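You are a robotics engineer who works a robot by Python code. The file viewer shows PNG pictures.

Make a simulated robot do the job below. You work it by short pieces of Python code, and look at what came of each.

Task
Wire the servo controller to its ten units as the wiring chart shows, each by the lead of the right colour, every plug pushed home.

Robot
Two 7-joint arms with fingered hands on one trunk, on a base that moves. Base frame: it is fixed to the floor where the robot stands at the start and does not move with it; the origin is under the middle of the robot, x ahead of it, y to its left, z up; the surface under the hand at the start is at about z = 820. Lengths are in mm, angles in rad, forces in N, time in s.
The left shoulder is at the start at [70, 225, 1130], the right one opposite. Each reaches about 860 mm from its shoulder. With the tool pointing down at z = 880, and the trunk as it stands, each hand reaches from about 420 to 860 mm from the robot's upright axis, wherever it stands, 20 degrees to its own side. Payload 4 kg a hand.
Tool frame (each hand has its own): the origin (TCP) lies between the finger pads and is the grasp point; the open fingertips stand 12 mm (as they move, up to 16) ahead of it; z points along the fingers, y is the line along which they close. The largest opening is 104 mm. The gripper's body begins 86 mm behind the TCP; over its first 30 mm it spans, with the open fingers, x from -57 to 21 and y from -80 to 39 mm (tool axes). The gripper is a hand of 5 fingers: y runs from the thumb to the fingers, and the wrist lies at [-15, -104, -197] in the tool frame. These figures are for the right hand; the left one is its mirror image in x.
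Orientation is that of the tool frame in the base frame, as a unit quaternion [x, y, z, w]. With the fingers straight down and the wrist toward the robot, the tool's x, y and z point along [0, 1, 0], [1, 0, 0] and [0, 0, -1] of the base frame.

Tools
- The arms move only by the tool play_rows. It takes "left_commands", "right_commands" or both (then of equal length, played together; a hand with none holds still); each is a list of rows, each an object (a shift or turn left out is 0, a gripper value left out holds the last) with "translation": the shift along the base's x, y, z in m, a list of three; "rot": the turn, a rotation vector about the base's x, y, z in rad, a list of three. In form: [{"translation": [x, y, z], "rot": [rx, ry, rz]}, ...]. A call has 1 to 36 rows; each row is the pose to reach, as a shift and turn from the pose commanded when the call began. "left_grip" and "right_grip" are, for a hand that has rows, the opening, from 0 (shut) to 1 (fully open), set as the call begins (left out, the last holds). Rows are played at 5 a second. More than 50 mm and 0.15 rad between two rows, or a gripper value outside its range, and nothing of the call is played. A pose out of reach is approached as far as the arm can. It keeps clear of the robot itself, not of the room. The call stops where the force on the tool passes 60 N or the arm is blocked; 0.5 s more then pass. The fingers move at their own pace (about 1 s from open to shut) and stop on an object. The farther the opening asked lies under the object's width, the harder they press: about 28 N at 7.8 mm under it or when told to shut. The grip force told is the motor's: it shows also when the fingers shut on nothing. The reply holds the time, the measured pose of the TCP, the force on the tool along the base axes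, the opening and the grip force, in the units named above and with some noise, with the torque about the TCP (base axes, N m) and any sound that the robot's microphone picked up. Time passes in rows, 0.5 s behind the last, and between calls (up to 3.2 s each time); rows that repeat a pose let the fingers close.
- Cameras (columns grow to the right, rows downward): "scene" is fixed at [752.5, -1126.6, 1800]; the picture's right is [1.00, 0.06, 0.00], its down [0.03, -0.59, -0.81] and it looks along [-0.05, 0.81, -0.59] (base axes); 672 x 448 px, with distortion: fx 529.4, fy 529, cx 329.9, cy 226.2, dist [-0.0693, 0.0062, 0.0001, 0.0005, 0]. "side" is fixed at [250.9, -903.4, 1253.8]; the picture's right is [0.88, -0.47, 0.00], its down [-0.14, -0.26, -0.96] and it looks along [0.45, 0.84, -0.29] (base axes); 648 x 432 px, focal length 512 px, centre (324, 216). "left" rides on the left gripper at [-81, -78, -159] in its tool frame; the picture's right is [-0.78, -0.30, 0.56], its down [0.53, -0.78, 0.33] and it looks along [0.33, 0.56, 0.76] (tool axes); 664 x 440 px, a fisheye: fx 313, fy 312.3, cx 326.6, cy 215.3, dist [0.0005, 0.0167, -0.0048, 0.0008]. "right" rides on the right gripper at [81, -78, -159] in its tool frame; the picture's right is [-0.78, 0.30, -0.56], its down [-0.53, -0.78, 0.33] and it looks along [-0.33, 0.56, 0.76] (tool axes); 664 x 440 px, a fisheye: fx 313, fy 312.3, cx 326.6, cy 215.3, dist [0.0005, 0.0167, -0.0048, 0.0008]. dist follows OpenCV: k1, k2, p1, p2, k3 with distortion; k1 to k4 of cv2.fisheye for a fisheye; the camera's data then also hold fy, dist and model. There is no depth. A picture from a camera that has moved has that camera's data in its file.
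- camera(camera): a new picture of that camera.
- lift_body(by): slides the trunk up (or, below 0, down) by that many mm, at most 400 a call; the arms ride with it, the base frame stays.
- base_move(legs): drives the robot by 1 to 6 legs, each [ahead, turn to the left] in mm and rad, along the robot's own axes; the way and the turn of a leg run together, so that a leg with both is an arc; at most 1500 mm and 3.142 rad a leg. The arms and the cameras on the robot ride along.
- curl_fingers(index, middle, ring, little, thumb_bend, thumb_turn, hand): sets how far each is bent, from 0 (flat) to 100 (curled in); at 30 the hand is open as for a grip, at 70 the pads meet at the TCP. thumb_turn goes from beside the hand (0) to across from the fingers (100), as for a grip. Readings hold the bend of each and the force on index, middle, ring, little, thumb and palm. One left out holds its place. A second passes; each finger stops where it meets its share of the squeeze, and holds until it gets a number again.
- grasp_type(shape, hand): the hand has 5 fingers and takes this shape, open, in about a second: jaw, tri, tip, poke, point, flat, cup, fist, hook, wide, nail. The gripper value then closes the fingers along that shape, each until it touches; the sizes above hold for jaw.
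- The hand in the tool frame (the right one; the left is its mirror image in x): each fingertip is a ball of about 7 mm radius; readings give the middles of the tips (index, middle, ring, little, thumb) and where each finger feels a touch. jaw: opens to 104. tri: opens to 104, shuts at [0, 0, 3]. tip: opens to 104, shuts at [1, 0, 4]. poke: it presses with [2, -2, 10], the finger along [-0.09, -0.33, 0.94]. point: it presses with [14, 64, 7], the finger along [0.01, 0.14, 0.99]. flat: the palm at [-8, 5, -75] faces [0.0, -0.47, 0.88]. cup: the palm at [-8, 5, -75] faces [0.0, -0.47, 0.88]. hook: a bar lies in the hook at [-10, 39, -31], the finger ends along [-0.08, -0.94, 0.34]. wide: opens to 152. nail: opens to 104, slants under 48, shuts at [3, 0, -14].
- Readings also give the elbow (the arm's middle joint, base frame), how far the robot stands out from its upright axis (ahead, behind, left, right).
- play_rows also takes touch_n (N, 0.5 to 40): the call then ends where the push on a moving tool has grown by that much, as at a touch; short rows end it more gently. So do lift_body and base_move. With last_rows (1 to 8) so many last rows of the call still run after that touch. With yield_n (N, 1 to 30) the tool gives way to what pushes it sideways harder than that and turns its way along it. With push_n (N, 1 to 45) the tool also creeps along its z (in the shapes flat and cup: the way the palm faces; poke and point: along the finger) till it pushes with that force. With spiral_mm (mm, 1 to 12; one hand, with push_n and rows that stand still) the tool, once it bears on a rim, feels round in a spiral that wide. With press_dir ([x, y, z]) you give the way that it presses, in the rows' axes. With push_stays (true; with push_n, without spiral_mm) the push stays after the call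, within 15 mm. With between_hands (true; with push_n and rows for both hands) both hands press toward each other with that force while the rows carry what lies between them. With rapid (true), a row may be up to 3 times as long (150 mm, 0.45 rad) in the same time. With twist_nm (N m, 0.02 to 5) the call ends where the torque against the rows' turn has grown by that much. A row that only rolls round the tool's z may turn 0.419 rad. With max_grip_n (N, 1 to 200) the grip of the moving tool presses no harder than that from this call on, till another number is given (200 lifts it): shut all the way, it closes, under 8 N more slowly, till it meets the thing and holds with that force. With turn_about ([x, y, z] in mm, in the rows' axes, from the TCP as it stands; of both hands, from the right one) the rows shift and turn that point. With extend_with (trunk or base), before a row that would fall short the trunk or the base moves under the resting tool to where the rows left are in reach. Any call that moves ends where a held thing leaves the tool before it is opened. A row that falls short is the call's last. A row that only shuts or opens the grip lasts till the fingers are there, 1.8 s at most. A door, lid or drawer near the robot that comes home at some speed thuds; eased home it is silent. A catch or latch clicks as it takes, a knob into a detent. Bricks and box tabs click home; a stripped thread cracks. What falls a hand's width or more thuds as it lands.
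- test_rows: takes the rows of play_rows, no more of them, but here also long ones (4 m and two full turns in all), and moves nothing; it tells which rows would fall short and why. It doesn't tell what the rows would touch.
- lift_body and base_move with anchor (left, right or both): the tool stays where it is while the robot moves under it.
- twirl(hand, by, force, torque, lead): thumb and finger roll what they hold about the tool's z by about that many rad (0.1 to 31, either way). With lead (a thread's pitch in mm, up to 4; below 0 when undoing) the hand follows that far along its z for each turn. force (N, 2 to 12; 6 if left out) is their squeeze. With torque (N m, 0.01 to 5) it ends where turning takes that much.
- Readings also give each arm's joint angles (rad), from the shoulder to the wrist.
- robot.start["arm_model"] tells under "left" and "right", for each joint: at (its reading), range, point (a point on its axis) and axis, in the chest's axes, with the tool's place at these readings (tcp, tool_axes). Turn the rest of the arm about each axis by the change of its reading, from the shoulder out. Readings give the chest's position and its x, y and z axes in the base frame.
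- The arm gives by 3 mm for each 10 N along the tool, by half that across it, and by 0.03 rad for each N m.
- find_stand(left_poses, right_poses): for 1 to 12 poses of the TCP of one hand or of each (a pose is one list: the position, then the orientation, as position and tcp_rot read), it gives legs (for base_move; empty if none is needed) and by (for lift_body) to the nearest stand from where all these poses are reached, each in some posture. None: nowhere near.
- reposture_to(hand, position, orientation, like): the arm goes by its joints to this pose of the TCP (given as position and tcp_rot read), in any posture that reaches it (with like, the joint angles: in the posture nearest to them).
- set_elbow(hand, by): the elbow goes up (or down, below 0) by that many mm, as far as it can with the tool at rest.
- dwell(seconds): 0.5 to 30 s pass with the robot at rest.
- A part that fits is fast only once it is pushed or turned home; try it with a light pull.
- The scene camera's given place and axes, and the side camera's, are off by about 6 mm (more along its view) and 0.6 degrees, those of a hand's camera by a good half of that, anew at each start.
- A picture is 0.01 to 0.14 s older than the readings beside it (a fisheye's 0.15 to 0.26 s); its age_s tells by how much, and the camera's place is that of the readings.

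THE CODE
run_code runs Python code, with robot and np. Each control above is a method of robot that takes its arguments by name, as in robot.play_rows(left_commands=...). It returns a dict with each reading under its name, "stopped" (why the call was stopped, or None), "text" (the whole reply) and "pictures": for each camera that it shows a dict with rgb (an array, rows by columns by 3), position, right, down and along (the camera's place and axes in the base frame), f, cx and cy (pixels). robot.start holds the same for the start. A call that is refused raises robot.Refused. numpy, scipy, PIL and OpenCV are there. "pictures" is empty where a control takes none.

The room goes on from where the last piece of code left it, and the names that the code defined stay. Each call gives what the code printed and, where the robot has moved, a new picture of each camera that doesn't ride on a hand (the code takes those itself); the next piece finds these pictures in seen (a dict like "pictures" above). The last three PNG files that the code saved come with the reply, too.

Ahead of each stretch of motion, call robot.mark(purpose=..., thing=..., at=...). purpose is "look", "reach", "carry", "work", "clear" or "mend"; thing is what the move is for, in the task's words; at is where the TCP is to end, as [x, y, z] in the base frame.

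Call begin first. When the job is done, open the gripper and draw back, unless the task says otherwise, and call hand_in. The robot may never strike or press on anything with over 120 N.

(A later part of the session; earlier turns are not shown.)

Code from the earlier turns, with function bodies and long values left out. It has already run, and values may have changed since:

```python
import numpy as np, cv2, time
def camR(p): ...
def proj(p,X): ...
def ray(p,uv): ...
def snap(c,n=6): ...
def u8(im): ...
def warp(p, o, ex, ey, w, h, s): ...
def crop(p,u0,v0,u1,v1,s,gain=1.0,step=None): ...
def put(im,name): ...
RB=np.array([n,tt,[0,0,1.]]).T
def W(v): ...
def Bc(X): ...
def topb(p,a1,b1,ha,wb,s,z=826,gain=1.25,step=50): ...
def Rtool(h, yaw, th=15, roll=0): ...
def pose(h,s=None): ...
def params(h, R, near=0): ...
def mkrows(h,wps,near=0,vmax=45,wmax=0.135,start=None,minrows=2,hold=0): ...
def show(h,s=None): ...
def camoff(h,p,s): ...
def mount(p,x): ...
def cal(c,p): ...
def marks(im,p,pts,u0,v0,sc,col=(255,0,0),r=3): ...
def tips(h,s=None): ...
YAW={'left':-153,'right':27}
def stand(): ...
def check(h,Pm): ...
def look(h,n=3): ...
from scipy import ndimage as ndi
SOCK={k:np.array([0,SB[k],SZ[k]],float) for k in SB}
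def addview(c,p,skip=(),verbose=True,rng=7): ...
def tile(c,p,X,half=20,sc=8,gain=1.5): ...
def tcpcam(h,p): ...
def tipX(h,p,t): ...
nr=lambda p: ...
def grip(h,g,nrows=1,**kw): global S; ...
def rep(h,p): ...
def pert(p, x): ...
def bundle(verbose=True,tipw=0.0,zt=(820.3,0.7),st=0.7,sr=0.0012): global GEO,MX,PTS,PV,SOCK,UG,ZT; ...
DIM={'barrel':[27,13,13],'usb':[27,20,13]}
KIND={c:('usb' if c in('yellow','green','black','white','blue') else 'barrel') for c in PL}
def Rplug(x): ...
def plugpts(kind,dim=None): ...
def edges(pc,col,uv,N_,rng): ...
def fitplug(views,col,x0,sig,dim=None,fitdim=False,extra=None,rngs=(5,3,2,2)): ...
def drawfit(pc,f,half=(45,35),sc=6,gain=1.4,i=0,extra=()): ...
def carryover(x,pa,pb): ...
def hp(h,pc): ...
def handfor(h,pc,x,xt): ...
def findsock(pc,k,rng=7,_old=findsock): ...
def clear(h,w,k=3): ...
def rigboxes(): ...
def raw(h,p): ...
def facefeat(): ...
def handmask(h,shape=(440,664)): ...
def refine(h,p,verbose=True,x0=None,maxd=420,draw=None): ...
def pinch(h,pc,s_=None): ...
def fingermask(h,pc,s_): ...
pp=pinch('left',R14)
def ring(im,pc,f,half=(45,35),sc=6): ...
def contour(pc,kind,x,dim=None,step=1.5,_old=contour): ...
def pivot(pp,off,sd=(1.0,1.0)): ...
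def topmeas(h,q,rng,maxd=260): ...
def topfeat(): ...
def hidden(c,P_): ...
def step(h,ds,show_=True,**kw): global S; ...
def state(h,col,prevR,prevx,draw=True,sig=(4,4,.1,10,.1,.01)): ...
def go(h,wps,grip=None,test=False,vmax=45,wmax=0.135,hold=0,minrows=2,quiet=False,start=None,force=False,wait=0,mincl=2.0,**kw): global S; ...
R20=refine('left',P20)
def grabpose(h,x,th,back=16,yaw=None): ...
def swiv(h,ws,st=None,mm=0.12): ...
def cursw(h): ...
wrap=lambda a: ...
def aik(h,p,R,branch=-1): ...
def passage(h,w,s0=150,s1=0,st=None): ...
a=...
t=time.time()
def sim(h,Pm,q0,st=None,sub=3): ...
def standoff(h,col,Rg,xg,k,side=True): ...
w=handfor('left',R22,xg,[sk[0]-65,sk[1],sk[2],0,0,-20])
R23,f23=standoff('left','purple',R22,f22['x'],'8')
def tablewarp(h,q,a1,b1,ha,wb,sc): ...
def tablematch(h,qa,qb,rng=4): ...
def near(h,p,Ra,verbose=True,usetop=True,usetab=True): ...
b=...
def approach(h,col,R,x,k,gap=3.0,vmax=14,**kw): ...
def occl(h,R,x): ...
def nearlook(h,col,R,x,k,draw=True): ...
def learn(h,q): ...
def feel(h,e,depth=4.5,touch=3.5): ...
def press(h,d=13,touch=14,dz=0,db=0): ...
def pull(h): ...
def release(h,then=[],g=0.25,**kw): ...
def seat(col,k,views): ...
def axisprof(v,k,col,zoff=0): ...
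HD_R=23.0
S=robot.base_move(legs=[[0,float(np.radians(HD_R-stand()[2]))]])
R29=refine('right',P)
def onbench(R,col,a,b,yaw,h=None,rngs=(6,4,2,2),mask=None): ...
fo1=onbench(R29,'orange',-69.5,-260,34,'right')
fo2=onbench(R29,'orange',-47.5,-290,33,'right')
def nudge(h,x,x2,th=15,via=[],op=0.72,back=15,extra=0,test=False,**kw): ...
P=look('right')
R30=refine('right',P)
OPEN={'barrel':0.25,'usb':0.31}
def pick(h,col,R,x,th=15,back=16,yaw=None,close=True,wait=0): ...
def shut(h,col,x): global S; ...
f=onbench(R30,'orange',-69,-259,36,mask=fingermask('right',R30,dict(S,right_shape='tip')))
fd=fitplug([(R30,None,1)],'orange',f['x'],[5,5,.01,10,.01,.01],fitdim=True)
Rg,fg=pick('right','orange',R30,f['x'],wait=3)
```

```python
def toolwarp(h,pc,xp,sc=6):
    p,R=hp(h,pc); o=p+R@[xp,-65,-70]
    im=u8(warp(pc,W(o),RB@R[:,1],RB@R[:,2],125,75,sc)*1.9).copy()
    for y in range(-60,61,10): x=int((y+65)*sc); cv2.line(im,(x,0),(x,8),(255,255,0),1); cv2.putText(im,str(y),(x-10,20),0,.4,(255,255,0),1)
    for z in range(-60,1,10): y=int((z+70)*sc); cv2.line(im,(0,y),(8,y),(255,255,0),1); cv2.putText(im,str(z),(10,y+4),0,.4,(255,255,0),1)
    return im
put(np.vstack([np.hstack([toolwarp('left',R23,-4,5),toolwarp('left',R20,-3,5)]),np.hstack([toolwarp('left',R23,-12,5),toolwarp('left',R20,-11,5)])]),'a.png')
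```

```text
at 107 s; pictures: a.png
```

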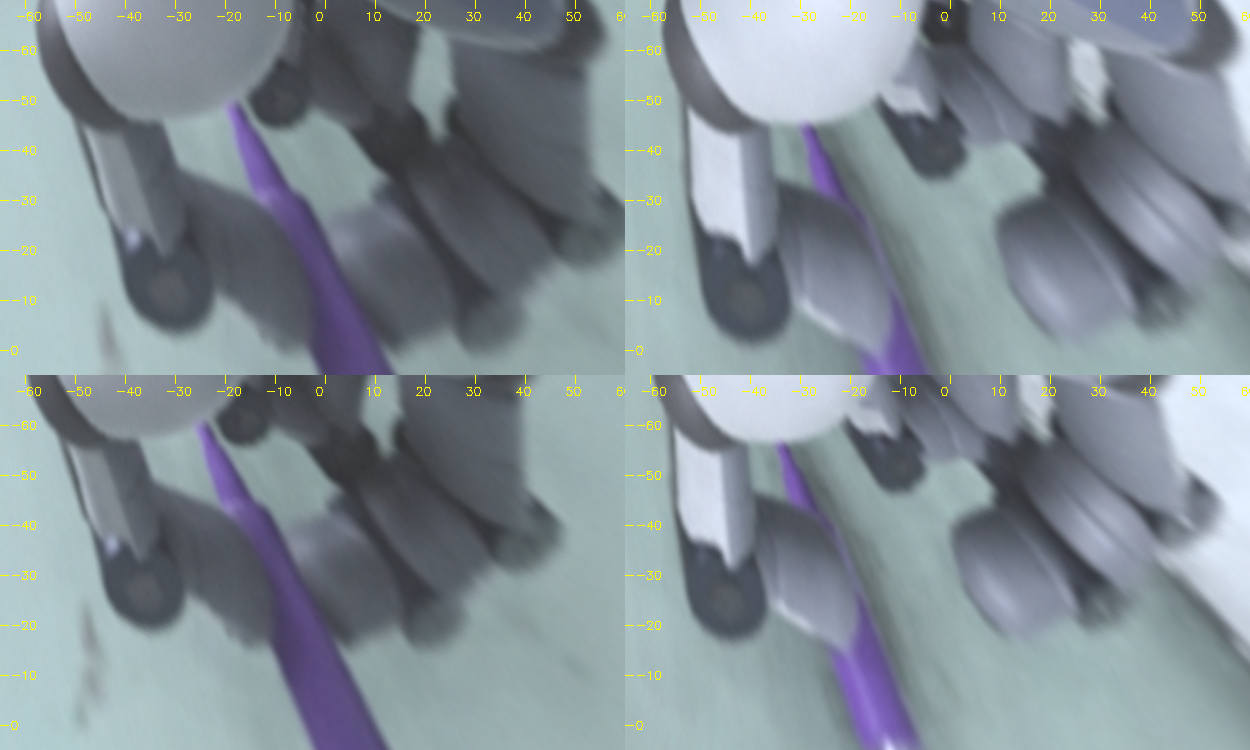

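```python
def carry(h,col,Rg,fg,k,via,roll=0,off=62,test=False,**kw):
    sk=SOCK[k]; w=handfor(h,Rg,fg['x'],[sk[0]-off,sk[1],sk[2],0,0,roll]); st=hp(h,Rg); e=params(h,st[1],YAW[h])
    wps=[np.r_[st[0]+[0,0,14],e]]+[list(v) for v in via]+[w]
    rows,Pm=mkrows(h,wps+[w+[off,0,0,0,0,0]],YAW[h],start=st); tx=robot.test_rows(**{h+'_commands':rows[:36]})['text'].split('\n')[0]; print(len(rows),tx,w)
    if test or 'short' in tx:
        for q,e_,z in sim(h,Pm,S[h+'_joint angles'])[::3]: print('   ',q,round(e_),round(z))
        if not test: raise RuntimeError('falls short')
        return
    robot.mark(purpose='carry',thing='%s plug to socket %s'%(col,k),at=W(w[:3]+[off,0,0]).tolist())
    go(h,wps,start=st,hold=3,**kw); print('swivel',cursw(h)[0])
    return standoff(h,col,Rg,fg['x'],k)
Rs,fs=carry('right','orange',Rg,fg,'6',[[-125,-170,885,22,15,5],[-125,30,892,4,15,16]],roll=18)
put(crop(Rs,0,0,664,440,1.4,1.4),'a.png')
```

```text
14 every row is in reach [-82.22  99.4  849.75  -2.51  14.19  17.72]
right t 111.0 p [-82.77 101.04 848.4 ] ypr [-2.53 13.94 17.62] F [ 0.18 -0.08 -0.6 ] T [ 0.04 -0.01 -0.02] open 4.6 grip 12.6 stopped None
   q [0.548, -0.026, -0.216, 1.253, -0.316, -1.855, 2.302] elbow [-380.44  -46.51 1011.  ] ff [12.2, 0.0, 0.0, 0.1, 12.3, 0.0] chest [-707.49   30.88 1282.  ]
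swivel 5
refine n 156 ['1', '2', '3', '6', '7', '9', 'PANEL', 'TENSION', 'ctrl'] [ 1.03  1.12 -2.67] [0.14 0.02 0.28] sd [0.14 0.11 0.16] med 0.21 bias [0.08 0.16]
rigid [-64.18  99.16 861.64   0.19  -0.28  18.12] 
fit   [-62.19 102.   861.99   7.35   0.06  18.12] sd [0.17 0.11 0.56 0.49 1.46 0.01] 0.36 27 pinch in plug [-16.72   0.07   0.92] sock [ -5.23  96.64 863.43]
   tips [6.9, 8.2, -13.6] [1.4, -13.0, -14.8] [[5.6, 3.8, -12.8], None, None, None, [4.1, -8.7, -12.3]]
at 112 s; pictures: scene, side, b.png, a.png
```

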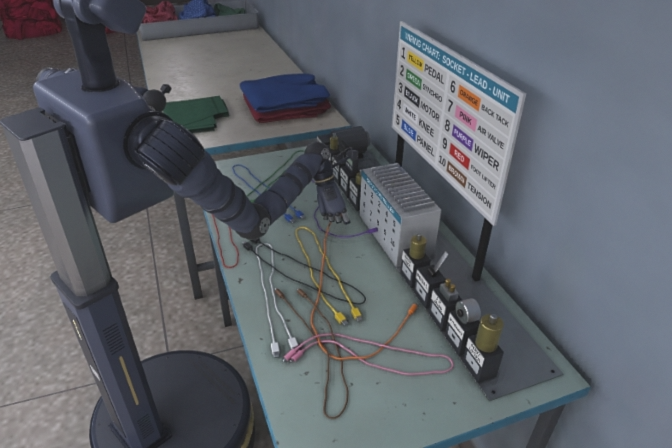

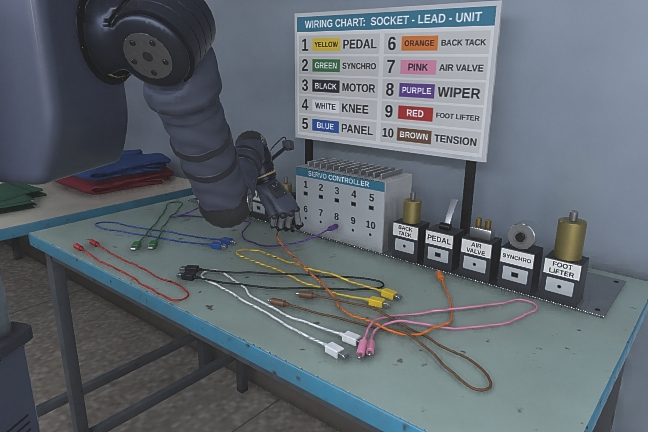

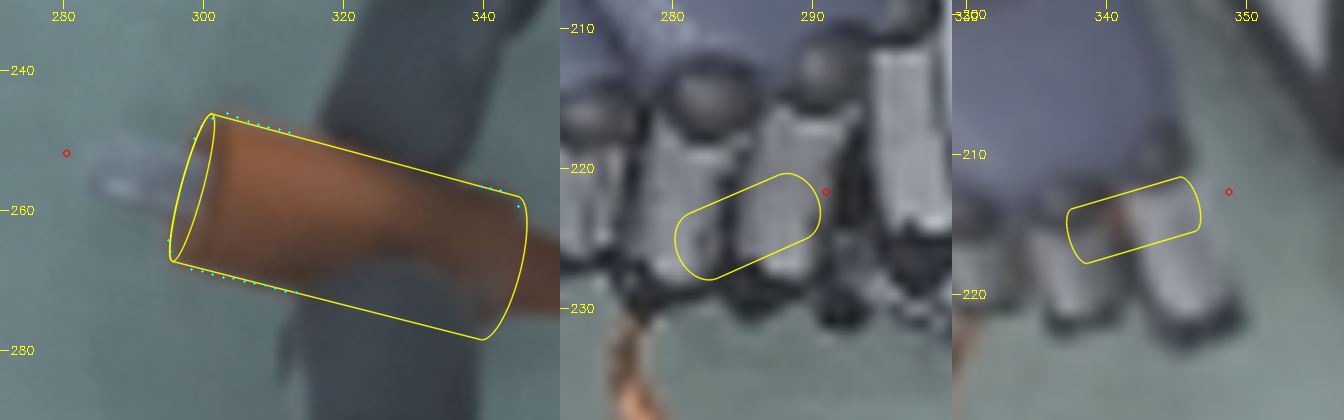

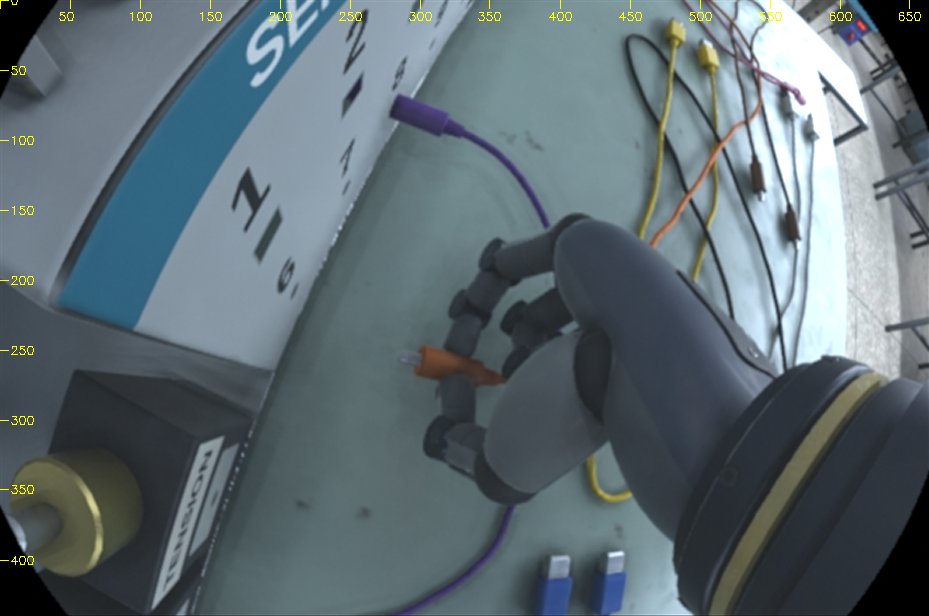

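```python
def plugview(R,x,sc=16,gain=1.8,x0=-32,x1=14,hw=10):
    # picture rectified about the plug's axis
    Rp=Rplug(x); v=Bc(R['position'])-x[:3]; ex=Rp[:,0]; ey=np.cross(v,ex); ey/=np.linalg.norm(ey)
    im=u8(warp(R,W(x[:3]+ex*x0+ey*hw),RB@ex,-RB@ey,x1-x0,2*hw,sc)*gain).copy()
    for a in range(-30,15,5): cv2.line(im,(int((a-x0)*sc),0),(int((a-x0)*sc),8),(255,255,0),1)
    return im,np.degrees(np.arcsin(v@ex/np.linalg.norm(v)))
Rs=refine('right',look('right',10),verbose=False)
ims=[plugview(Rg,fg['x']),plugview(Rs,fs['x'],gain=2.0)]; print([i[1] for i in ims])
put(np.vstack([i[0] for i in ims]),'a.png')
Ps=cal('side',snap('side',4)); Pc=cal('scene',snap('scene',4))
put(crop(Ps,255,260,555,400,4.4,1.15),'b.png')
put(topb(Pc,10,30,480,660,1.8,ZT+3,1.2),'c.png')
```

```text
[np.float64(7.689181889719928), np.float64(8.234055182568838)]
at 112 s; pictures: a.png, b.png, c.png
```

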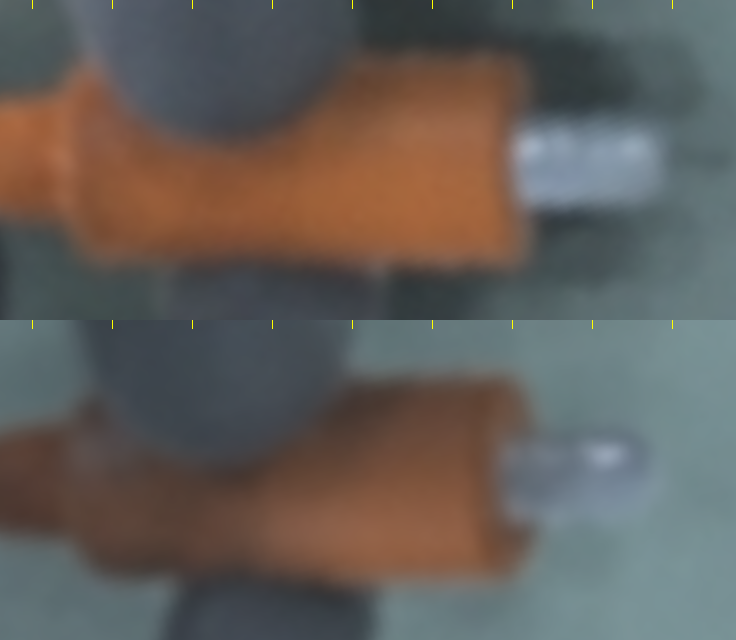

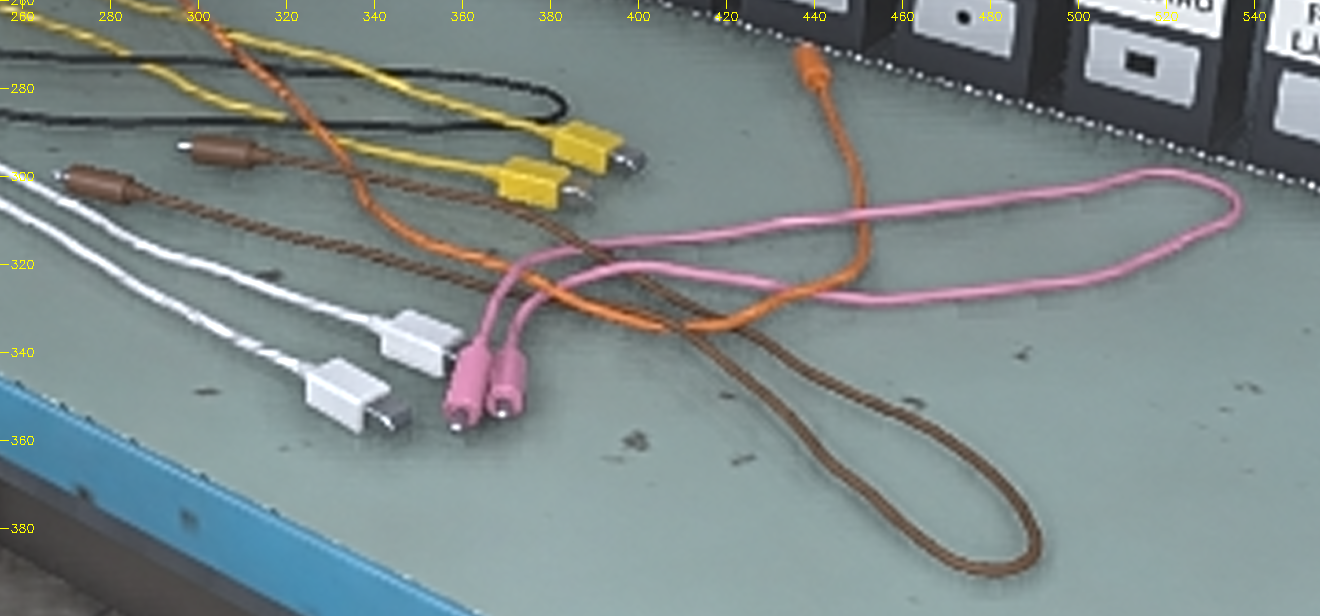

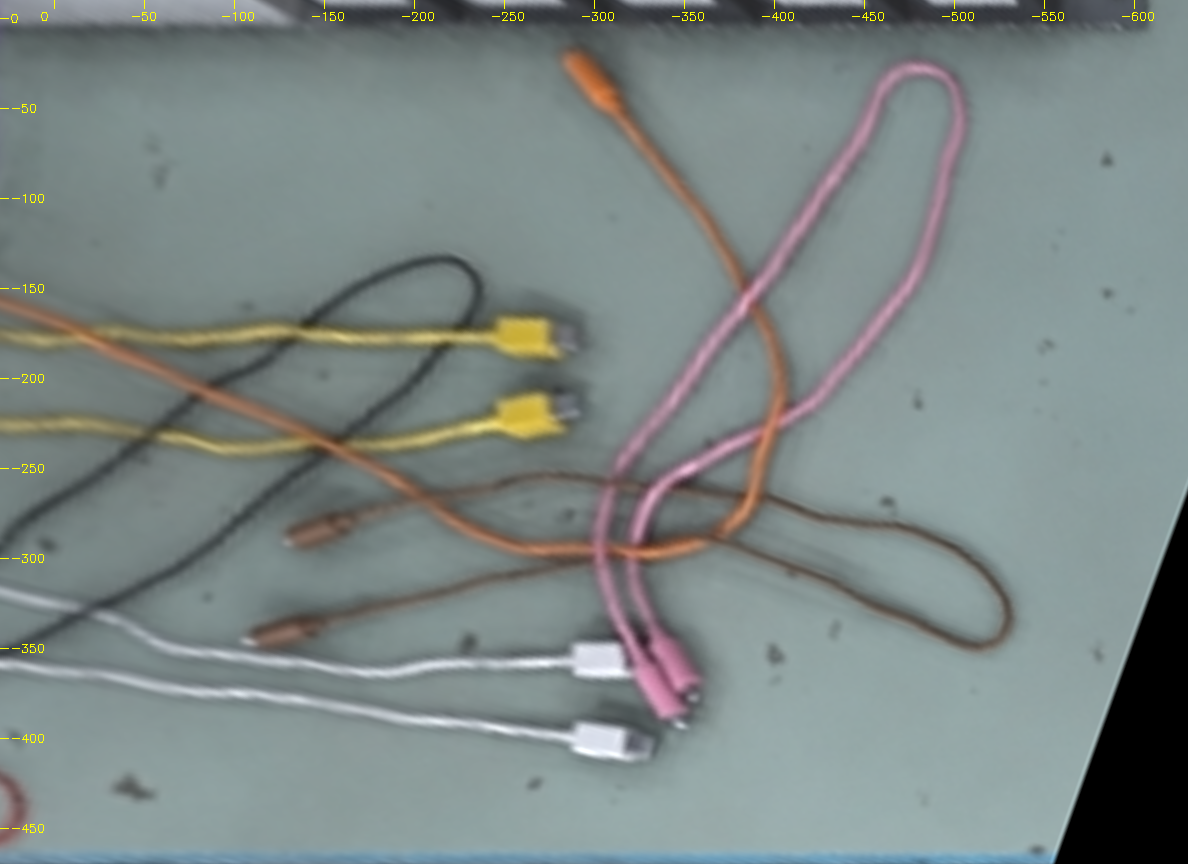

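```python
import inspect
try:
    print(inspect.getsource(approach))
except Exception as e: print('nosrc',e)
import dis
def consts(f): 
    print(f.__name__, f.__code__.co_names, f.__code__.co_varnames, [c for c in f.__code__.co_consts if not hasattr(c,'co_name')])
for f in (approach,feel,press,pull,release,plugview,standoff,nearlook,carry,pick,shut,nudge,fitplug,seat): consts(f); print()
R0=look('right')
put(u8(R0['rgb']) if False else crop(R0,0,0,664,440,1.5),'a.png')
```

```text
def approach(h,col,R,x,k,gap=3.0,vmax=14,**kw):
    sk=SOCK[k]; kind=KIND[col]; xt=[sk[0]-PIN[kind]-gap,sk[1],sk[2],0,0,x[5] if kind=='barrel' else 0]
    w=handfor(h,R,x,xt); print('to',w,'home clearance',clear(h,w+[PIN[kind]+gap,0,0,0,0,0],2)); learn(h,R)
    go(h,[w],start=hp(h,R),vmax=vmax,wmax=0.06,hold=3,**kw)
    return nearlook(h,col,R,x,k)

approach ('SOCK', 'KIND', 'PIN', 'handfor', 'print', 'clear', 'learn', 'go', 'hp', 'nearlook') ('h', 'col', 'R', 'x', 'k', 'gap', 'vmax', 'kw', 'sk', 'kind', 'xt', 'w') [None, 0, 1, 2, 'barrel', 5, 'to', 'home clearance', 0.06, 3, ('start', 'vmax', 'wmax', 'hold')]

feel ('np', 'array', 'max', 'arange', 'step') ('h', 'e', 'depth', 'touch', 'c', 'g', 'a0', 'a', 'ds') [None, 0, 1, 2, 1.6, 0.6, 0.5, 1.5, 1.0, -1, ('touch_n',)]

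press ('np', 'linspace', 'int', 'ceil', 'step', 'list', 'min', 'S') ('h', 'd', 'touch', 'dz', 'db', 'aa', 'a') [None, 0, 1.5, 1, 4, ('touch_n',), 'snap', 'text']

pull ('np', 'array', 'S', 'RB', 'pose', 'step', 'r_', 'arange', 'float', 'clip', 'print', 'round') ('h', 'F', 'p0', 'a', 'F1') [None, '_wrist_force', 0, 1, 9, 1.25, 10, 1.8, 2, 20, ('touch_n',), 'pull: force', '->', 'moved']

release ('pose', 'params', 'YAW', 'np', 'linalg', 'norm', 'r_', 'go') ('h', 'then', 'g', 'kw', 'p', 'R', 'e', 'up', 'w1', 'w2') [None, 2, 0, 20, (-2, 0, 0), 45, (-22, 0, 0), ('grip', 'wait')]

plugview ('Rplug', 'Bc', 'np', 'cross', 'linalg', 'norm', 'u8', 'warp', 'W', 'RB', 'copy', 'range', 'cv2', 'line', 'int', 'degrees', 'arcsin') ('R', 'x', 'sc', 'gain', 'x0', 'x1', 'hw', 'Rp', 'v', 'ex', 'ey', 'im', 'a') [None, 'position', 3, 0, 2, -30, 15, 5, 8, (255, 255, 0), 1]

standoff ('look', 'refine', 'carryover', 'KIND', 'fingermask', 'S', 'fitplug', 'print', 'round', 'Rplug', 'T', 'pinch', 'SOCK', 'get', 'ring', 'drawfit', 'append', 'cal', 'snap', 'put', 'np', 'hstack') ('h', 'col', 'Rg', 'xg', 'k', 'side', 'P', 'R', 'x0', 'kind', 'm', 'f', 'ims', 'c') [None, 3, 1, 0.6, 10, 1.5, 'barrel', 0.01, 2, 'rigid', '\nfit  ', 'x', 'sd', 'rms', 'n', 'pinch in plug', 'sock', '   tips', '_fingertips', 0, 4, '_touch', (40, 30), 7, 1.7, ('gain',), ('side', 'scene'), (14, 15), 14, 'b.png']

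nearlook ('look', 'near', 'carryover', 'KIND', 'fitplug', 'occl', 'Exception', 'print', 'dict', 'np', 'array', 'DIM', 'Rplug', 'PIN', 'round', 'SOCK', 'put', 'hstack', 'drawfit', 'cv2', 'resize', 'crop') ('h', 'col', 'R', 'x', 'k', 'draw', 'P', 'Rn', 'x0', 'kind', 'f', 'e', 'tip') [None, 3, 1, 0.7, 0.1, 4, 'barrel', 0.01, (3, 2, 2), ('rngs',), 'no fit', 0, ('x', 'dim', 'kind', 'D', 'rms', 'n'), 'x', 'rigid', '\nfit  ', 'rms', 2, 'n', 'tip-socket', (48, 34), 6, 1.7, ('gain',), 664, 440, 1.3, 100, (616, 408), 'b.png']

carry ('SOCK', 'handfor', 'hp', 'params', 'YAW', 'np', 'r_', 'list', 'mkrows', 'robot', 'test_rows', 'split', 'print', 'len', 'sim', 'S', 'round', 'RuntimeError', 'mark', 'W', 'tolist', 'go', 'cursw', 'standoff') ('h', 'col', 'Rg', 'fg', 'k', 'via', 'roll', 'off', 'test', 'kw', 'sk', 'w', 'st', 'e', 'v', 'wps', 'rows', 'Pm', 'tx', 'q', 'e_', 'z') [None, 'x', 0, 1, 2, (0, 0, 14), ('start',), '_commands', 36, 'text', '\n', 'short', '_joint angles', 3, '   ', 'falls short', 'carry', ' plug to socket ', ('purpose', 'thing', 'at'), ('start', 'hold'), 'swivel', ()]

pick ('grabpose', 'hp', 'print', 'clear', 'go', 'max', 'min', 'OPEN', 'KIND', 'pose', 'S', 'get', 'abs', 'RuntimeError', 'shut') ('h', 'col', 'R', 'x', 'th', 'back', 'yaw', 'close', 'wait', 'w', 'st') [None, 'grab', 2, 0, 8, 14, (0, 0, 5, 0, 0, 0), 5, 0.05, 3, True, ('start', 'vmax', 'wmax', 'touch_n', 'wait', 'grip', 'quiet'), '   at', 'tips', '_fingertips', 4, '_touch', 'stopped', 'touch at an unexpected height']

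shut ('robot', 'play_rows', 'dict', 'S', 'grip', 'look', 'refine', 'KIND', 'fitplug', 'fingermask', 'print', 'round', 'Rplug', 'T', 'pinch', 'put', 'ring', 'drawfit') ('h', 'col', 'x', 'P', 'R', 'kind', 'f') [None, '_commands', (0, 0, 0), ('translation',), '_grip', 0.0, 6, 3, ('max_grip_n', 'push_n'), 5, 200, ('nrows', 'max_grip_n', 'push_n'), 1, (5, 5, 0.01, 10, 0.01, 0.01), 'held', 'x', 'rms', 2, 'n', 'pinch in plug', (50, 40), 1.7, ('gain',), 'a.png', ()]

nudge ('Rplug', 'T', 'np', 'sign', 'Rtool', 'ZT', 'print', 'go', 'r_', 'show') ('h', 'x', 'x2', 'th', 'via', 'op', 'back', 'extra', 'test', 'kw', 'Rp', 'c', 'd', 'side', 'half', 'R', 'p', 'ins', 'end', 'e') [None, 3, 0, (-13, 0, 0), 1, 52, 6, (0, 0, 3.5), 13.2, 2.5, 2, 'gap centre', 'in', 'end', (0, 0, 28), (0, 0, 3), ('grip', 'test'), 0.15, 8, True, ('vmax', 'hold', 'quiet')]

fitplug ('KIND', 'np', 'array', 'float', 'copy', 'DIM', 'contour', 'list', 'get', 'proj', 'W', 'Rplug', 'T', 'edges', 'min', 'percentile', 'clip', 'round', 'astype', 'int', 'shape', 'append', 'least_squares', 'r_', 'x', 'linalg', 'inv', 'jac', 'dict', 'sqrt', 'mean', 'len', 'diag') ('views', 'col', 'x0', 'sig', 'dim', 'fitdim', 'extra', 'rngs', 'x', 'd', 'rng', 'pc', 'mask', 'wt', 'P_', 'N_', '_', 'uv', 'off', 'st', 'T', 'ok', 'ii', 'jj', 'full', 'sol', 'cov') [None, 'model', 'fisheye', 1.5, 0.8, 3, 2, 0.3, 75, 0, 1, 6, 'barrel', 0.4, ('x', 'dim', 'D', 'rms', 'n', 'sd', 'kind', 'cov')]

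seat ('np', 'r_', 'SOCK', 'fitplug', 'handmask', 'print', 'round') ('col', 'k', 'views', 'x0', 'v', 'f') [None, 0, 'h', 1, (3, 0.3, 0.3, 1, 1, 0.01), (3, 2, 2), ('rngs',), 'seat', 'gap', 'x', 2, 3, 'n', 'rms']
at 112 s; pictures: a.png
```

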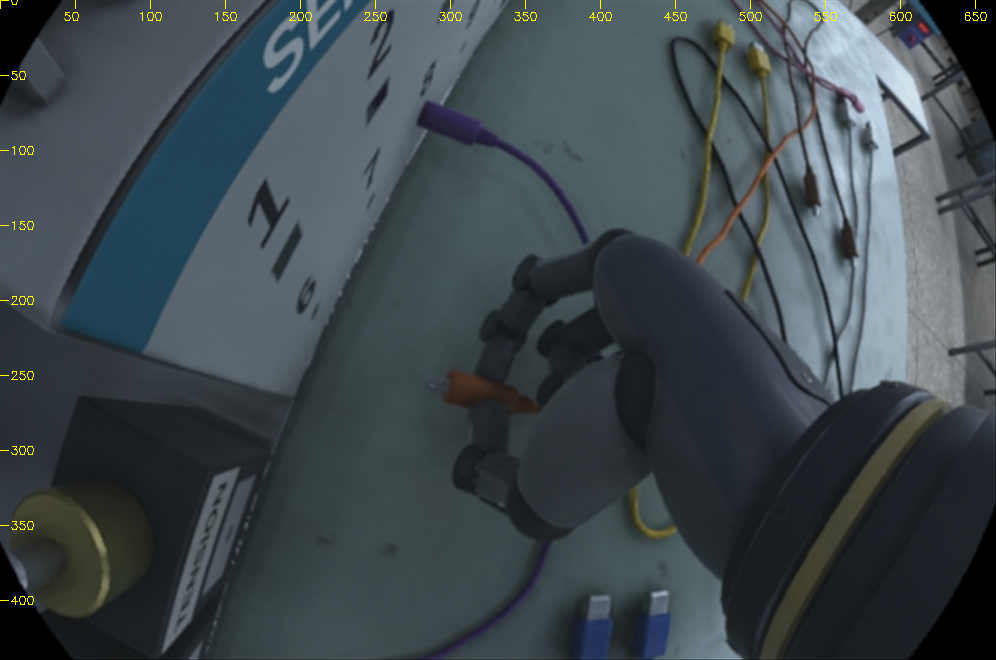

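```python
im1,a1=plugview(Rs,fs['x']); im0,a0=plugview(Rg,fg['x']); print(a0,a1)
put(np.vstack([im0,im1]),'a.png')
```

```text
7.689181889719928 8.234055182568838
at 112 s; pictures: a.png
```

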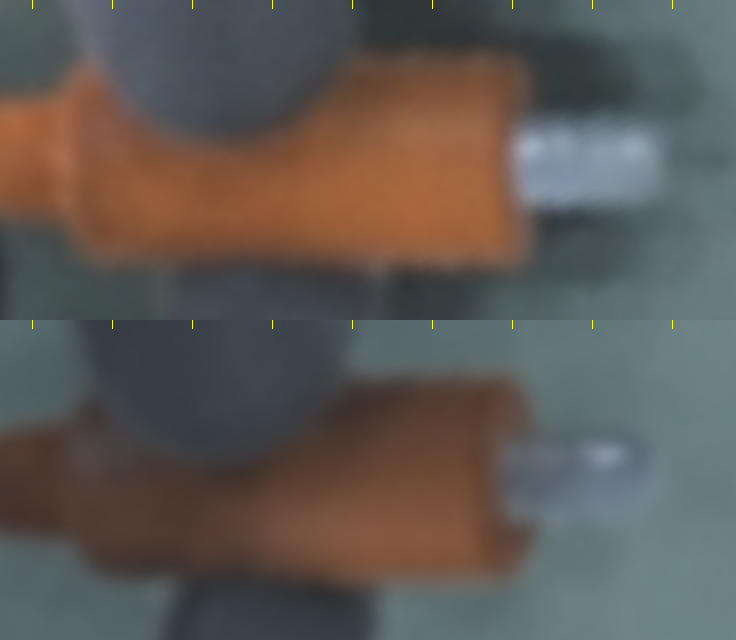

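```python
SHP={'barrel':dict(L=26.65,r=6.2,pl=9.7,pr=2.75,rl=12,rr=3.7),'usb':dict(L=27,w=20,hh=13,pl=11,pw=12,ph=8,rl=12,rr=3.7)}
def _cyl(o,d,x0,x1,r):
    a=d[:,1]**2+d[:,2]**2; b=o[1]*d[:,1]+o[2]*d[:,2]; c=o[1]**2+o[2]**2-r*r; disc=b*b-a*c; ok=disc>0; s=np.sqrt(np.maximum(disc,0))
    t0=(-b-s)/a; t1=(-b+s)/a; dx=np.where(abs(d[:,0])<1e-9,1e-9,d[:,0]); u0=(x0-o[0])/dx; u1=(x1-o[0])/dx; lo=np.minimum(u0,u1); hi=np.maximum(u0,u1)
    t=np.maximum(t0,lo); ok&=t<np.minimum(t1,hi); f=np.where(t0>=lo,0,np.where(dx<0,1,2))
    return np.where(ok,t,np.inf),f
def _box(o,d,lo,hi):
    dd=np.where(abs(d)<1e-9,1e-9,d); a=(np.array(lo)-o)/dd; b=(np.array(hi)-o)/dd; l=np.minimum(a,b); h_=np.maximum(a,b); t=l.max(1); ax=l.argmax(1)
    return np.where(t<h_.min(1),t,np.inf),ax
def rbasis(kind,sh,o,d):
    if kind=='barrel':
        Hs=[_cyl(o,d,-sh['L'],0,sh['r']),_cyl(o,d,0,sh['pl'],sh['pr']),_cyl(o,d,-sh['L']-sh['rl'],-sh['L'],sh['rr'])]
    else:
        Hs=[_box(o,d,[-sh['L'],-sh['w']/2,-sh['hh']/2],[0,sh['w']/2,sh['hh']/2]),_box(o,d,[0,-sh['pw']/2,-sh['ph']/2],[sh['pl'],sh['pw']/2,sh['ph']/2]),_cyl(o,d,-sh['L']-sh['rl'],-sh['L'],sh['rr'])]
    T=np.stack([h[0] for h in Hs],1); k=T.argmin(1); t=T.min(1); hit=np.isfinite(t); X=o+d*np.where(hit,t,0)[:,None]; B=[]
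    vv=np.array([o[1],o[2]])/np.hypot(o[1],o[2]); s=(X[:,1]*vv[1]-X[:,2]*vv[0]); xl=X[:,0]/sh['L']+.5
    for i in range(3):
        m=hit&(k==i); f=Hs[i][1]
        if kind=='barrel' or i==2:
            q=s/[sh.get('r'),sh.get('pr'),sh['rr']][i]; ms=m&(f==0)
            B+=[ms*g for g in ([1,q,q*q,q**3,xl,xl*q,xl*xl] if i==0 else [1,q,q*q,xl-.7] if i==1 else [1,q,q*q])]; B.append(m&(f>0))
        else:
            for ax in range(3):
                ms=m&(f==ax); B+=[ms*g for g in ([1,xl,X[:,1]/10,xl*xl] if (i==0 and ax==2) else [1,xl] if (i==0 and ax==1) else [1])]
    return np.stack(B,1).astype(np.float32),hit
class PV:
    def __init__(s,pc,kind,x,mask=None,sh=None,ss=4,xmin=-30,pad=3,blur=0.75):
        s.pc=pc;s.kind=kind;s.ss=ss;s.blur=blur; sh=sh or SHP[kind]
        C=np.array([[a,b,c] for a in(xmin,sh['pl']) for b in(-11,11) for c in(-8,8)]); uv=proj(pc,W(x[:3]+C@Rplug(x).T)); H_,W_=pc['rgb'].shape[:2]
        s.u0,s.v0=np.maximum(0,np.floor(uv.min(0)-5)).astype(int); s.u1,s.v1=np.minimum([W_,H_],np.ceil(uv.max(0)+6)).astype(int)
        uu=s.u0+(np.arange((s.u1-s.u0)*ss)+.5)/ss-.5; vv=s.v0+(np.arange((s.v1-s.v0)*ss)+.5)/ss-.5; U,V=np.meshgrid(uu,vv); s.shape=U.shape
        s.D=np.asarray(ray(pc,np.stack([U.ravel(),V.ravel()],1)))@RB; s.c=Bc(pc['position']); s.I=pc['rgb'][s.v0:s.v1,s.u0:s.u1].astype(np.float32)
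        s.mask=None if mask is None else mask[s.v0:s.v1,s.u0:s.u1]>0; s.xmin=xmin; s.pad=pad; s.select(x,sh)
    def cover(s,x,sh):
        R=Rplug(x); B,hit=rbasis(s.kind,sh,R.T@(s.c-x[:3]),s.D@R); B=np.c_[B,hit].astype(np.float32).reshape(*s.shape,-1); h,w=s.I.shape[:2]
        B=B.reshape(h,s.ss,w,s.ss,-1); 
        B=ndi.gaussian_filter(B.reshape(h*s.ss,w*s.ss,-1),(s.blur*s.ss,s.blur*s.ss,0),truncate=3)[s.ss//2-1:,s.ss//2-1:]; B=(B[0::s.ss,0::s.ss]+B[1::s.ss,0::s.ss]+B[0::s.ss,1::s.ss]+B[1::s.ss,1::s.ss])/4
        return B[:h,:w]
    def select(s,x,sh):
        cv_=s.cover(x,sh)[...,-1]; dist=ndi.distance_transform_edt(cv_<.5); h,w=cv_.shape; V,U=np.mgrid[:h,:w]
        a=proj(s.pc,W(x[:3]))-[s.u0,s.v0]; b=proj(s.pc,W(x[:3]+Rplug(x)@[-10,0,0]))-[s.u0,s.v0]; e=(a-b)/10; al=((U-a[0])*e[0]+(V-a[1])*e[1])/(e@e); ac=((U-a[0])*e[1]-(V-a[1])*e[0])/(e@e)
        s.sel=(dist<=s.pad)&(al>s.xmin)
        if s.mask is not None: s.sel&=~s.mask
        P=np.c_[al[s.sel],ac[s.sel]]; cen=np.array([[i,j] for i in np.arange(s.xmin,sh['pl']+8,8) for j in(-9,0,9)]); G=np.exp(-.5*((P[:,None]-cen[None])**2).sum(2)/5.5**2); s.G=G/G.sum(1,keepdims=True); s.Y=s.I[s.sel]; s.w=np.ones(len(s.Y))
    def res(s,x,sh,keep=False):
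        B=s.cover(x,sh)[s.sel]; A=np.c_[B[:,:-1],s.G*(1-B[:,-1:])].astype(float); Aw=A*s.w[:,None]
        co=np.linalg.solve(Aw.T@Aw+1e-3*np.eye(A.shape[1]),Aw.T@(s.Y*s.w[:,None])); M=A@co
        if keep: s.M=M; s.e=np.linalg.norm(M-s.Y,axis=1)
        return ((M-s.Y)*s.w[:,None]).ravel()
    def pic(s,sc=7,gain=1.8):
        M=s.I*0.5; M[s.sel]=s.M; return cv2.resize(u8(np.hstack([s.I,M])*gain),None,fx=sc,fy=sc,interpolation=cv2.INTER_CUBIC)
def photofit(views,col,x0,sig,extra=None,free=(),it=7,sh=None,xs=None,**kw):
    kind=KIND[col]; sh=dict(sh or SHP[kind]); x0=np.array(x0,float); sig=np.array(sig,float); free=list(free); x=(x0 if xs is None else np.array(xs,float)).copy()
    V=[PV(pc,kind,x,m,sh,**kw) for pc,m in views]; idx=[i for i in range(6) if sig[i]>0.05]; y=np.r_[x,[sh[k] for k in free]]; y0=np.r_[x0,y[6:]]; sg=np.r_[sig,[2.]*len(free)]; idx+=list(range(6,6+len(free))); st=np.r_[.15,.15,.15,.8,.8,.8,[.15]*len(free)]
    shp=lambda y:dict(sh,**dict(zip(free,y[6:])))
    for n_ in range(it):
        for v in V:
            if n_ in(2,4): v.select(y[:6],shp(y))
            v.res(y[:6],shp(y),True); sc=max(1.5,np.median(v.e)*2.5); v.w=1/np.sqrt(1+(v.e/sc)**2); v.s=sc*1.2
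        f=lambda y:np.concatenate([v.res(y[:6],shp(y))/v.s for v in V]+[(y-y0)/sg,extra(y[:6]) if extra else []])
        r=f(y); J=np.stack([(f(y+np.eye(len(y))[i]*st[i])-f(y-np.eye(len(y))[i]*st[i]))/(2*st[i]) for i in idx],1); H=J.T@J; d=-np.linalg.solve(H,J.T@r); y[idx]+=d*min(1.3,6/np.max(abs(d)/st[idx]))
    for v in V: v.res(y[:6],shp(y),True)
    sd=np.zeros(len(y)); sd[idx]=np.sqrt(np.diag(np.linalg.inv(H)))
    return dict(x=y[:6].copy(),sh=shp(y),sd=sd,V=V,rms=float(np.mean([np.median(v.e) for v in V])),kind=kind,dim=np.array(DIM[kind]),D=[(0,0,0,[])]*len(V),n=sum(len(v.Y) for v in V))
import time
print(np.asarray(ray(Rs,np.array([[300.,200],[310,220]]))).shape, Rg['S']['right_fingertips'][0] if 'S' in Rg else None)
t=time.time()
mg=fingermask('right',Rg,Rg['S']); ms=fingermask('right',Rs,Rs['S'])
pg=photofit([(Rg,mg)],'orange',fg['x'],[3,3,.01,10,10,.01],free=('r','pl','pr','L')); print(pg['x'],pg['sh'],pg['sd'],pg['rms'],time.time()-t)
off=Rplug(pg['x']).T@(pinch('right',Rg,Rg['S'])-pg['x'][:3]); print(off)
pp=pinch('right',Rs,Rs['S'])
ps=photofit([(Rs,ms)],'orange',fs['x'],[3,3,3,10,10,.01],sh=pg['sh'],extra=lambda y:(Rplug(y).T@(pp-y[:3])-off)/[3,.7,.7]); print(ps['x'],ps['sd'],ps['rms'],Rplug(ps['x']).T@(pp-ps['x'][:3]))
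a,b=pg['V'][0].pic(),ps['V'][0].pic(); w=max(a.shape[1],b.shape[1]); put(np.vstack([np.pad(q,((0,0),(0,w-q.shape[1]),(0,0))) for q in(a,b)]),'a.png')
```

```text
Traceback (most recent call last):
  File "code89", line 67, in <module>
    print(np.asarray(ray(Rs,np.array([[300.,200],[310,220]]))).shape, Rg['S']['right_fingertips'][0] if 'S' in Rg else None)
                     ~~~^^^^^^^^^^^^^^^^^^^^^^^^^^^^^^^^^^^^^
  File "code2", line 26, in ray
    d=np.array([x/max(td,1e-9)*np.sin(th),y/max(td,1e-9)*np.sin(th),np.cos(th)])
                  ~~~^^^^^^^^^
ValueError: The truth value of an array with more than one element is ambiguous. Use a.any() or a.all()
at 112 s; pictures: none, as the robot has not moved
```

```python
def rays(p,uv):
    uv=np.asarray(uv,float); x=(uv[:,0]-p['cx'])/p['f']; y=(uv[:,1]-p['cy'])/p.get('fy',p['f'])
    if p.get('model')=='fisheye':
        k=p['dist']; td=np.maximum(np.hypot(x,y),1e-9); th=td.copy()
        for _ in range(8): th=td/(1+k[0]*th**2+k[1]*th**4+k[2]*th**6+k[3]*th**8)
        d=np.stack([x/td*np.sin(th),y/td*np.sin(th),np.cos(th)],1)
    else:
        if p.get('dist') is not None:
            q=cv2.undistortPoints(np.stack([x,y],1)[:,None],np.eye(3),np.array(p['dist']))[:,0]; x,y=q.T
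        d=np.stack([x,y,np.ones(len(x))],1); d/=np.linalg.norm(d,axis=1)[:,None]
    return d@camR(p)
print(rays(Rs,[[300,200]]),ray(Rs,[300,200]),proj(Rs,Rs['position']+100*rays(Rs,[[300,200]])[0]))
def _pvinit(s,pc,kind,x,mask=None,sh=None,ss=4,xmin=-30,pad=3,blur=0.75):
    s.pc=pc;s.kind=kind;s.ss=ss;s.blur=blur; sh=sh or SHP[kind]
    C=np.array([[a,b,c] for a in(xmin,sh['pl']) for b in(-11,11) for c in(-8,8)]); uv=proj(pc,W(x[:3]+C@Rplug(x).T)); H_,W_=pc['rgb'].shape[:2]
    s.u0,s.v0=np.maximum(0,np.floor(uv.min(0)-5)).astype(int); s.u1,s.v1=np.minimum([W_,H_],np.ceil(uv.max(0)+6)).astype(int)
    uu=s.u0+(np.arange((s.u1-s.u0)*ss)+.5)/ss-.5; vv=s.v0+(np.arange((s.v1-s.v0)*ss)+.5)/ss-.5; U,V=np.meshgrid(uu,vv); s.shape=U.shape
    s.D=rays(pc,np.stack([U.ravel(),V.ravel()],1))@RB; s.c=Bc(pc['position']); s.I=pc['rgb'][s.v0:s.v1,s.u0:s.u1].astype(np.float32)
    s.mask=None if mask is None else mask[s.v0:s.v1,s.u0:s.u1]>0; s.xmin=xmin; s.pad=pad; s.select(x,sh)
PV.__init__=_pvinit
def _cover(s,x,sh):
    R=Rplug(x); B,hit=rbasis(s.kind,sh,R.T@(s.c-x[:3]),s.D@R); h,w=s.I.shape[:2]
    B=np.c_[B,hit].astype(np.float32).reshape(h,s.ss,w,s.ss,-1)
    k=s.ss//2; B=B.reshape(h,2,k,w,2,k,-1).mean((2,5)).reshape(2*h,2*w,-1)
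    B=ndi.gaussian_filter(B,(s.blur*2,s.blur*2,0),truncate=3)
    return B.reshape(h,2,w,2,-1).mean((1,3))
PV.cover=_cover
t=time.time()
mg=fingermask('right',Rg,Rg['S']); ms=fingermask('right',Rs,Rs['S'])
pg=photofit([(Rg,mg)],'orange',fg['x'],[3,3,.01,10,10,.01],free=('r','pl','pr','L')); print(pg['x'],pg['sh'],pg['sd'],pg['rms'],time.time()-t)
off=Rplug(pg['x']).T@(pinch('right',Rg,Rg['S'])-pg['x'][:3]); print(off)
pp=pinch('right',Rs,Rs['S'])
ps=photofit([(Rs,ms)],'orange',fs['x'],[3,3,3,10,10,.01],sh=pg['sh'],extra=lambda y:(Rplug(y).T@(pp-y[:3])-off)/[3,.7,.7]); print(ps['x'],ps['sd'],ps['rms'],Rplug(ps['x']).T@(pp-ps['x'][:3]))
def stack(L,ax=0):
    w=max(q.shape[1-ax] for q in L); return np.concatenate([np.pad(q,((0,(w-q.shape[0])*ax),(0,(w-q.shape[1])*(1-ax)),(0,0))) for q in L],ax)
put(stack([pg['V'][0].pic(5),ps['V'][0].pic(5)]),'a.png')
```

```text
[[ 0.06 -0.29 -0.96]] [ 0.06 -0.29 -0.96] [300.02 200.02]
[ -68.97 -259.14  825.57   39.95    2.43   -0.  ] {'L': np.float64(25.578614184247915), 'r': np.float64(6.294576022012668), 'pl': np.float64(8.883118911756235), 'pr': np.float64(2.891936993016144), 'rl': 12, 'rr': 3.7} [0.07 0.06 0.   0.59 0.86 0.   0.11 0.37 0.08 0.24] 3.0045173838798624 16.66775417327881
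[-15.91   1.47   2.1 ]
[-62.65 102.26 863.17   8.7   10.19  18.12] [0.08 0.08 0.48 0.31 0.73 0.  ] 2.491829931168394 [-16.21   0.6    2.42]
at 112 s; pictures: a.png
```

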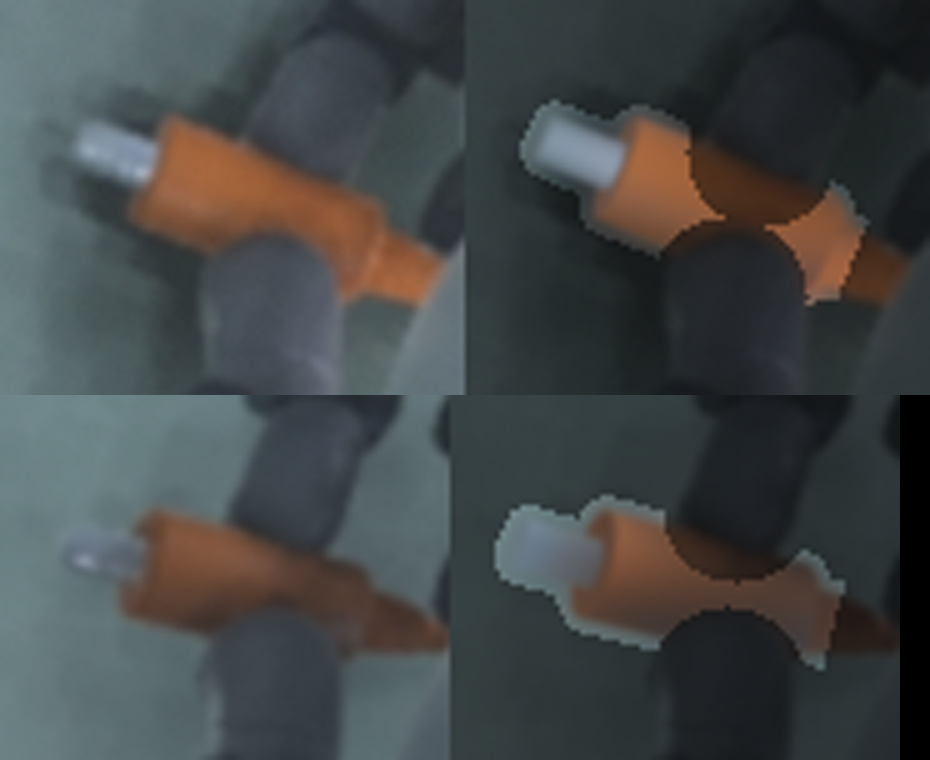

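```python
x=ps['x'].copy(); x[4]=9; x[2]-=0.2
sk=SOCK['6']
for pit in (0,3,5):
    w=handfor('right',Rs,x,[sk[0]-12.7,sk[1],sk[2],0,pit,x[5]]); print(pit,w,clear('right',w+[12.7,0,0,0,0,0],3)); swiv('right',[w,w+[12.7,0,0,0,0,0]])
    rows,Pm=mkrows('right',[w,w+[12.7,0,0,0,0,0]],YAW['right'],start=hp('right',Rs)); print(robot.test_rows(right_commands=rows)['text'][:150])
print(cursw('right'),S['right_joint angles'])
```

```text
0 [-36.65  98.78 851.18 -13.76   4.7   15.89] [(-2.1, 'flange', 'ctrl'), (-1.3, 'thMC', 'ctrl'), (0.1, 'thIP', 'ctrl')]
[-37.  99. 851. -14.] d 609 [(-35, 135, 'z', 1094, 1237, 'best', 59, 0.28)]
[-24.  99. 851. -14.] d 619 [(-45, 135, 'z', 1116, 1226, 'best', 59, 0.32)]
every row is in reach
right fingertips at the last pose, as now bent (base frame): [[782.0, 214.0, 863.0], [763.0, 208.0, 909.0], [747.0, 206.0, 914.0
3 [-35.99  98.78 850.22 -12.91   7.74  16.58] [(0.8, 'thIP', 'ctrl'), (2.5, 'thMC', 'ctrl'), (4.2, 'thMCP', 'ctrl')]
[-36.  99. 850. -13.] d 601 [(-29, 80, 'z', 1080, 1151, 'best', 55, 0.25)]
[-23.  99. 850. -13.] d 611 [(-35, 135, 'z', 1096, 1233, 'best', 55, 0.3)]
every row is in reach
right fingertips at the last pose, as now bent (base frame): [[782.0, 214.0, 863.0], [761.0, 207.0, 907.0], [744.0, 205.0, 911.0
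5 [-35.51  98.78 849.59 -12.32   9.78  17.01] [(1.3, 'thIP', 'ctrl'), (5.0, 'thMC', 'ctrl'), (5.7, 'thMCP', 'ctrl')]
[-36.  99. 850. -12.] d 596 [(-29, 70, 'z', 1074, 1131, 'best', -10, 0.25)]
[-23.  99. 850. -12.] d 606 [(-35, 85, 'z', 1089, 1160, 'best', 50, 0.29)]
every row is in reach
right fingertips at the last pose, as now bent (base frame): [[783.0, 214.0, 862.0], [760.0, 207.0, 906.0], [743.0, 205.0, 909.0
(5, array([ 0.54, -0.03, -0.21,  1.25, -0.33, -1.85,  2.3 ]), {0: 1009, 20: 1019, 40: 1046, 59: 1087, 80: 1138, 100: 1192, 119: 1243, 140: 1285, 160: 1312}) [0.548, -0.026, -0.216, 1.253, -0.316, -1.855, 2.302]
at 112 s; pictures: scene, side
```

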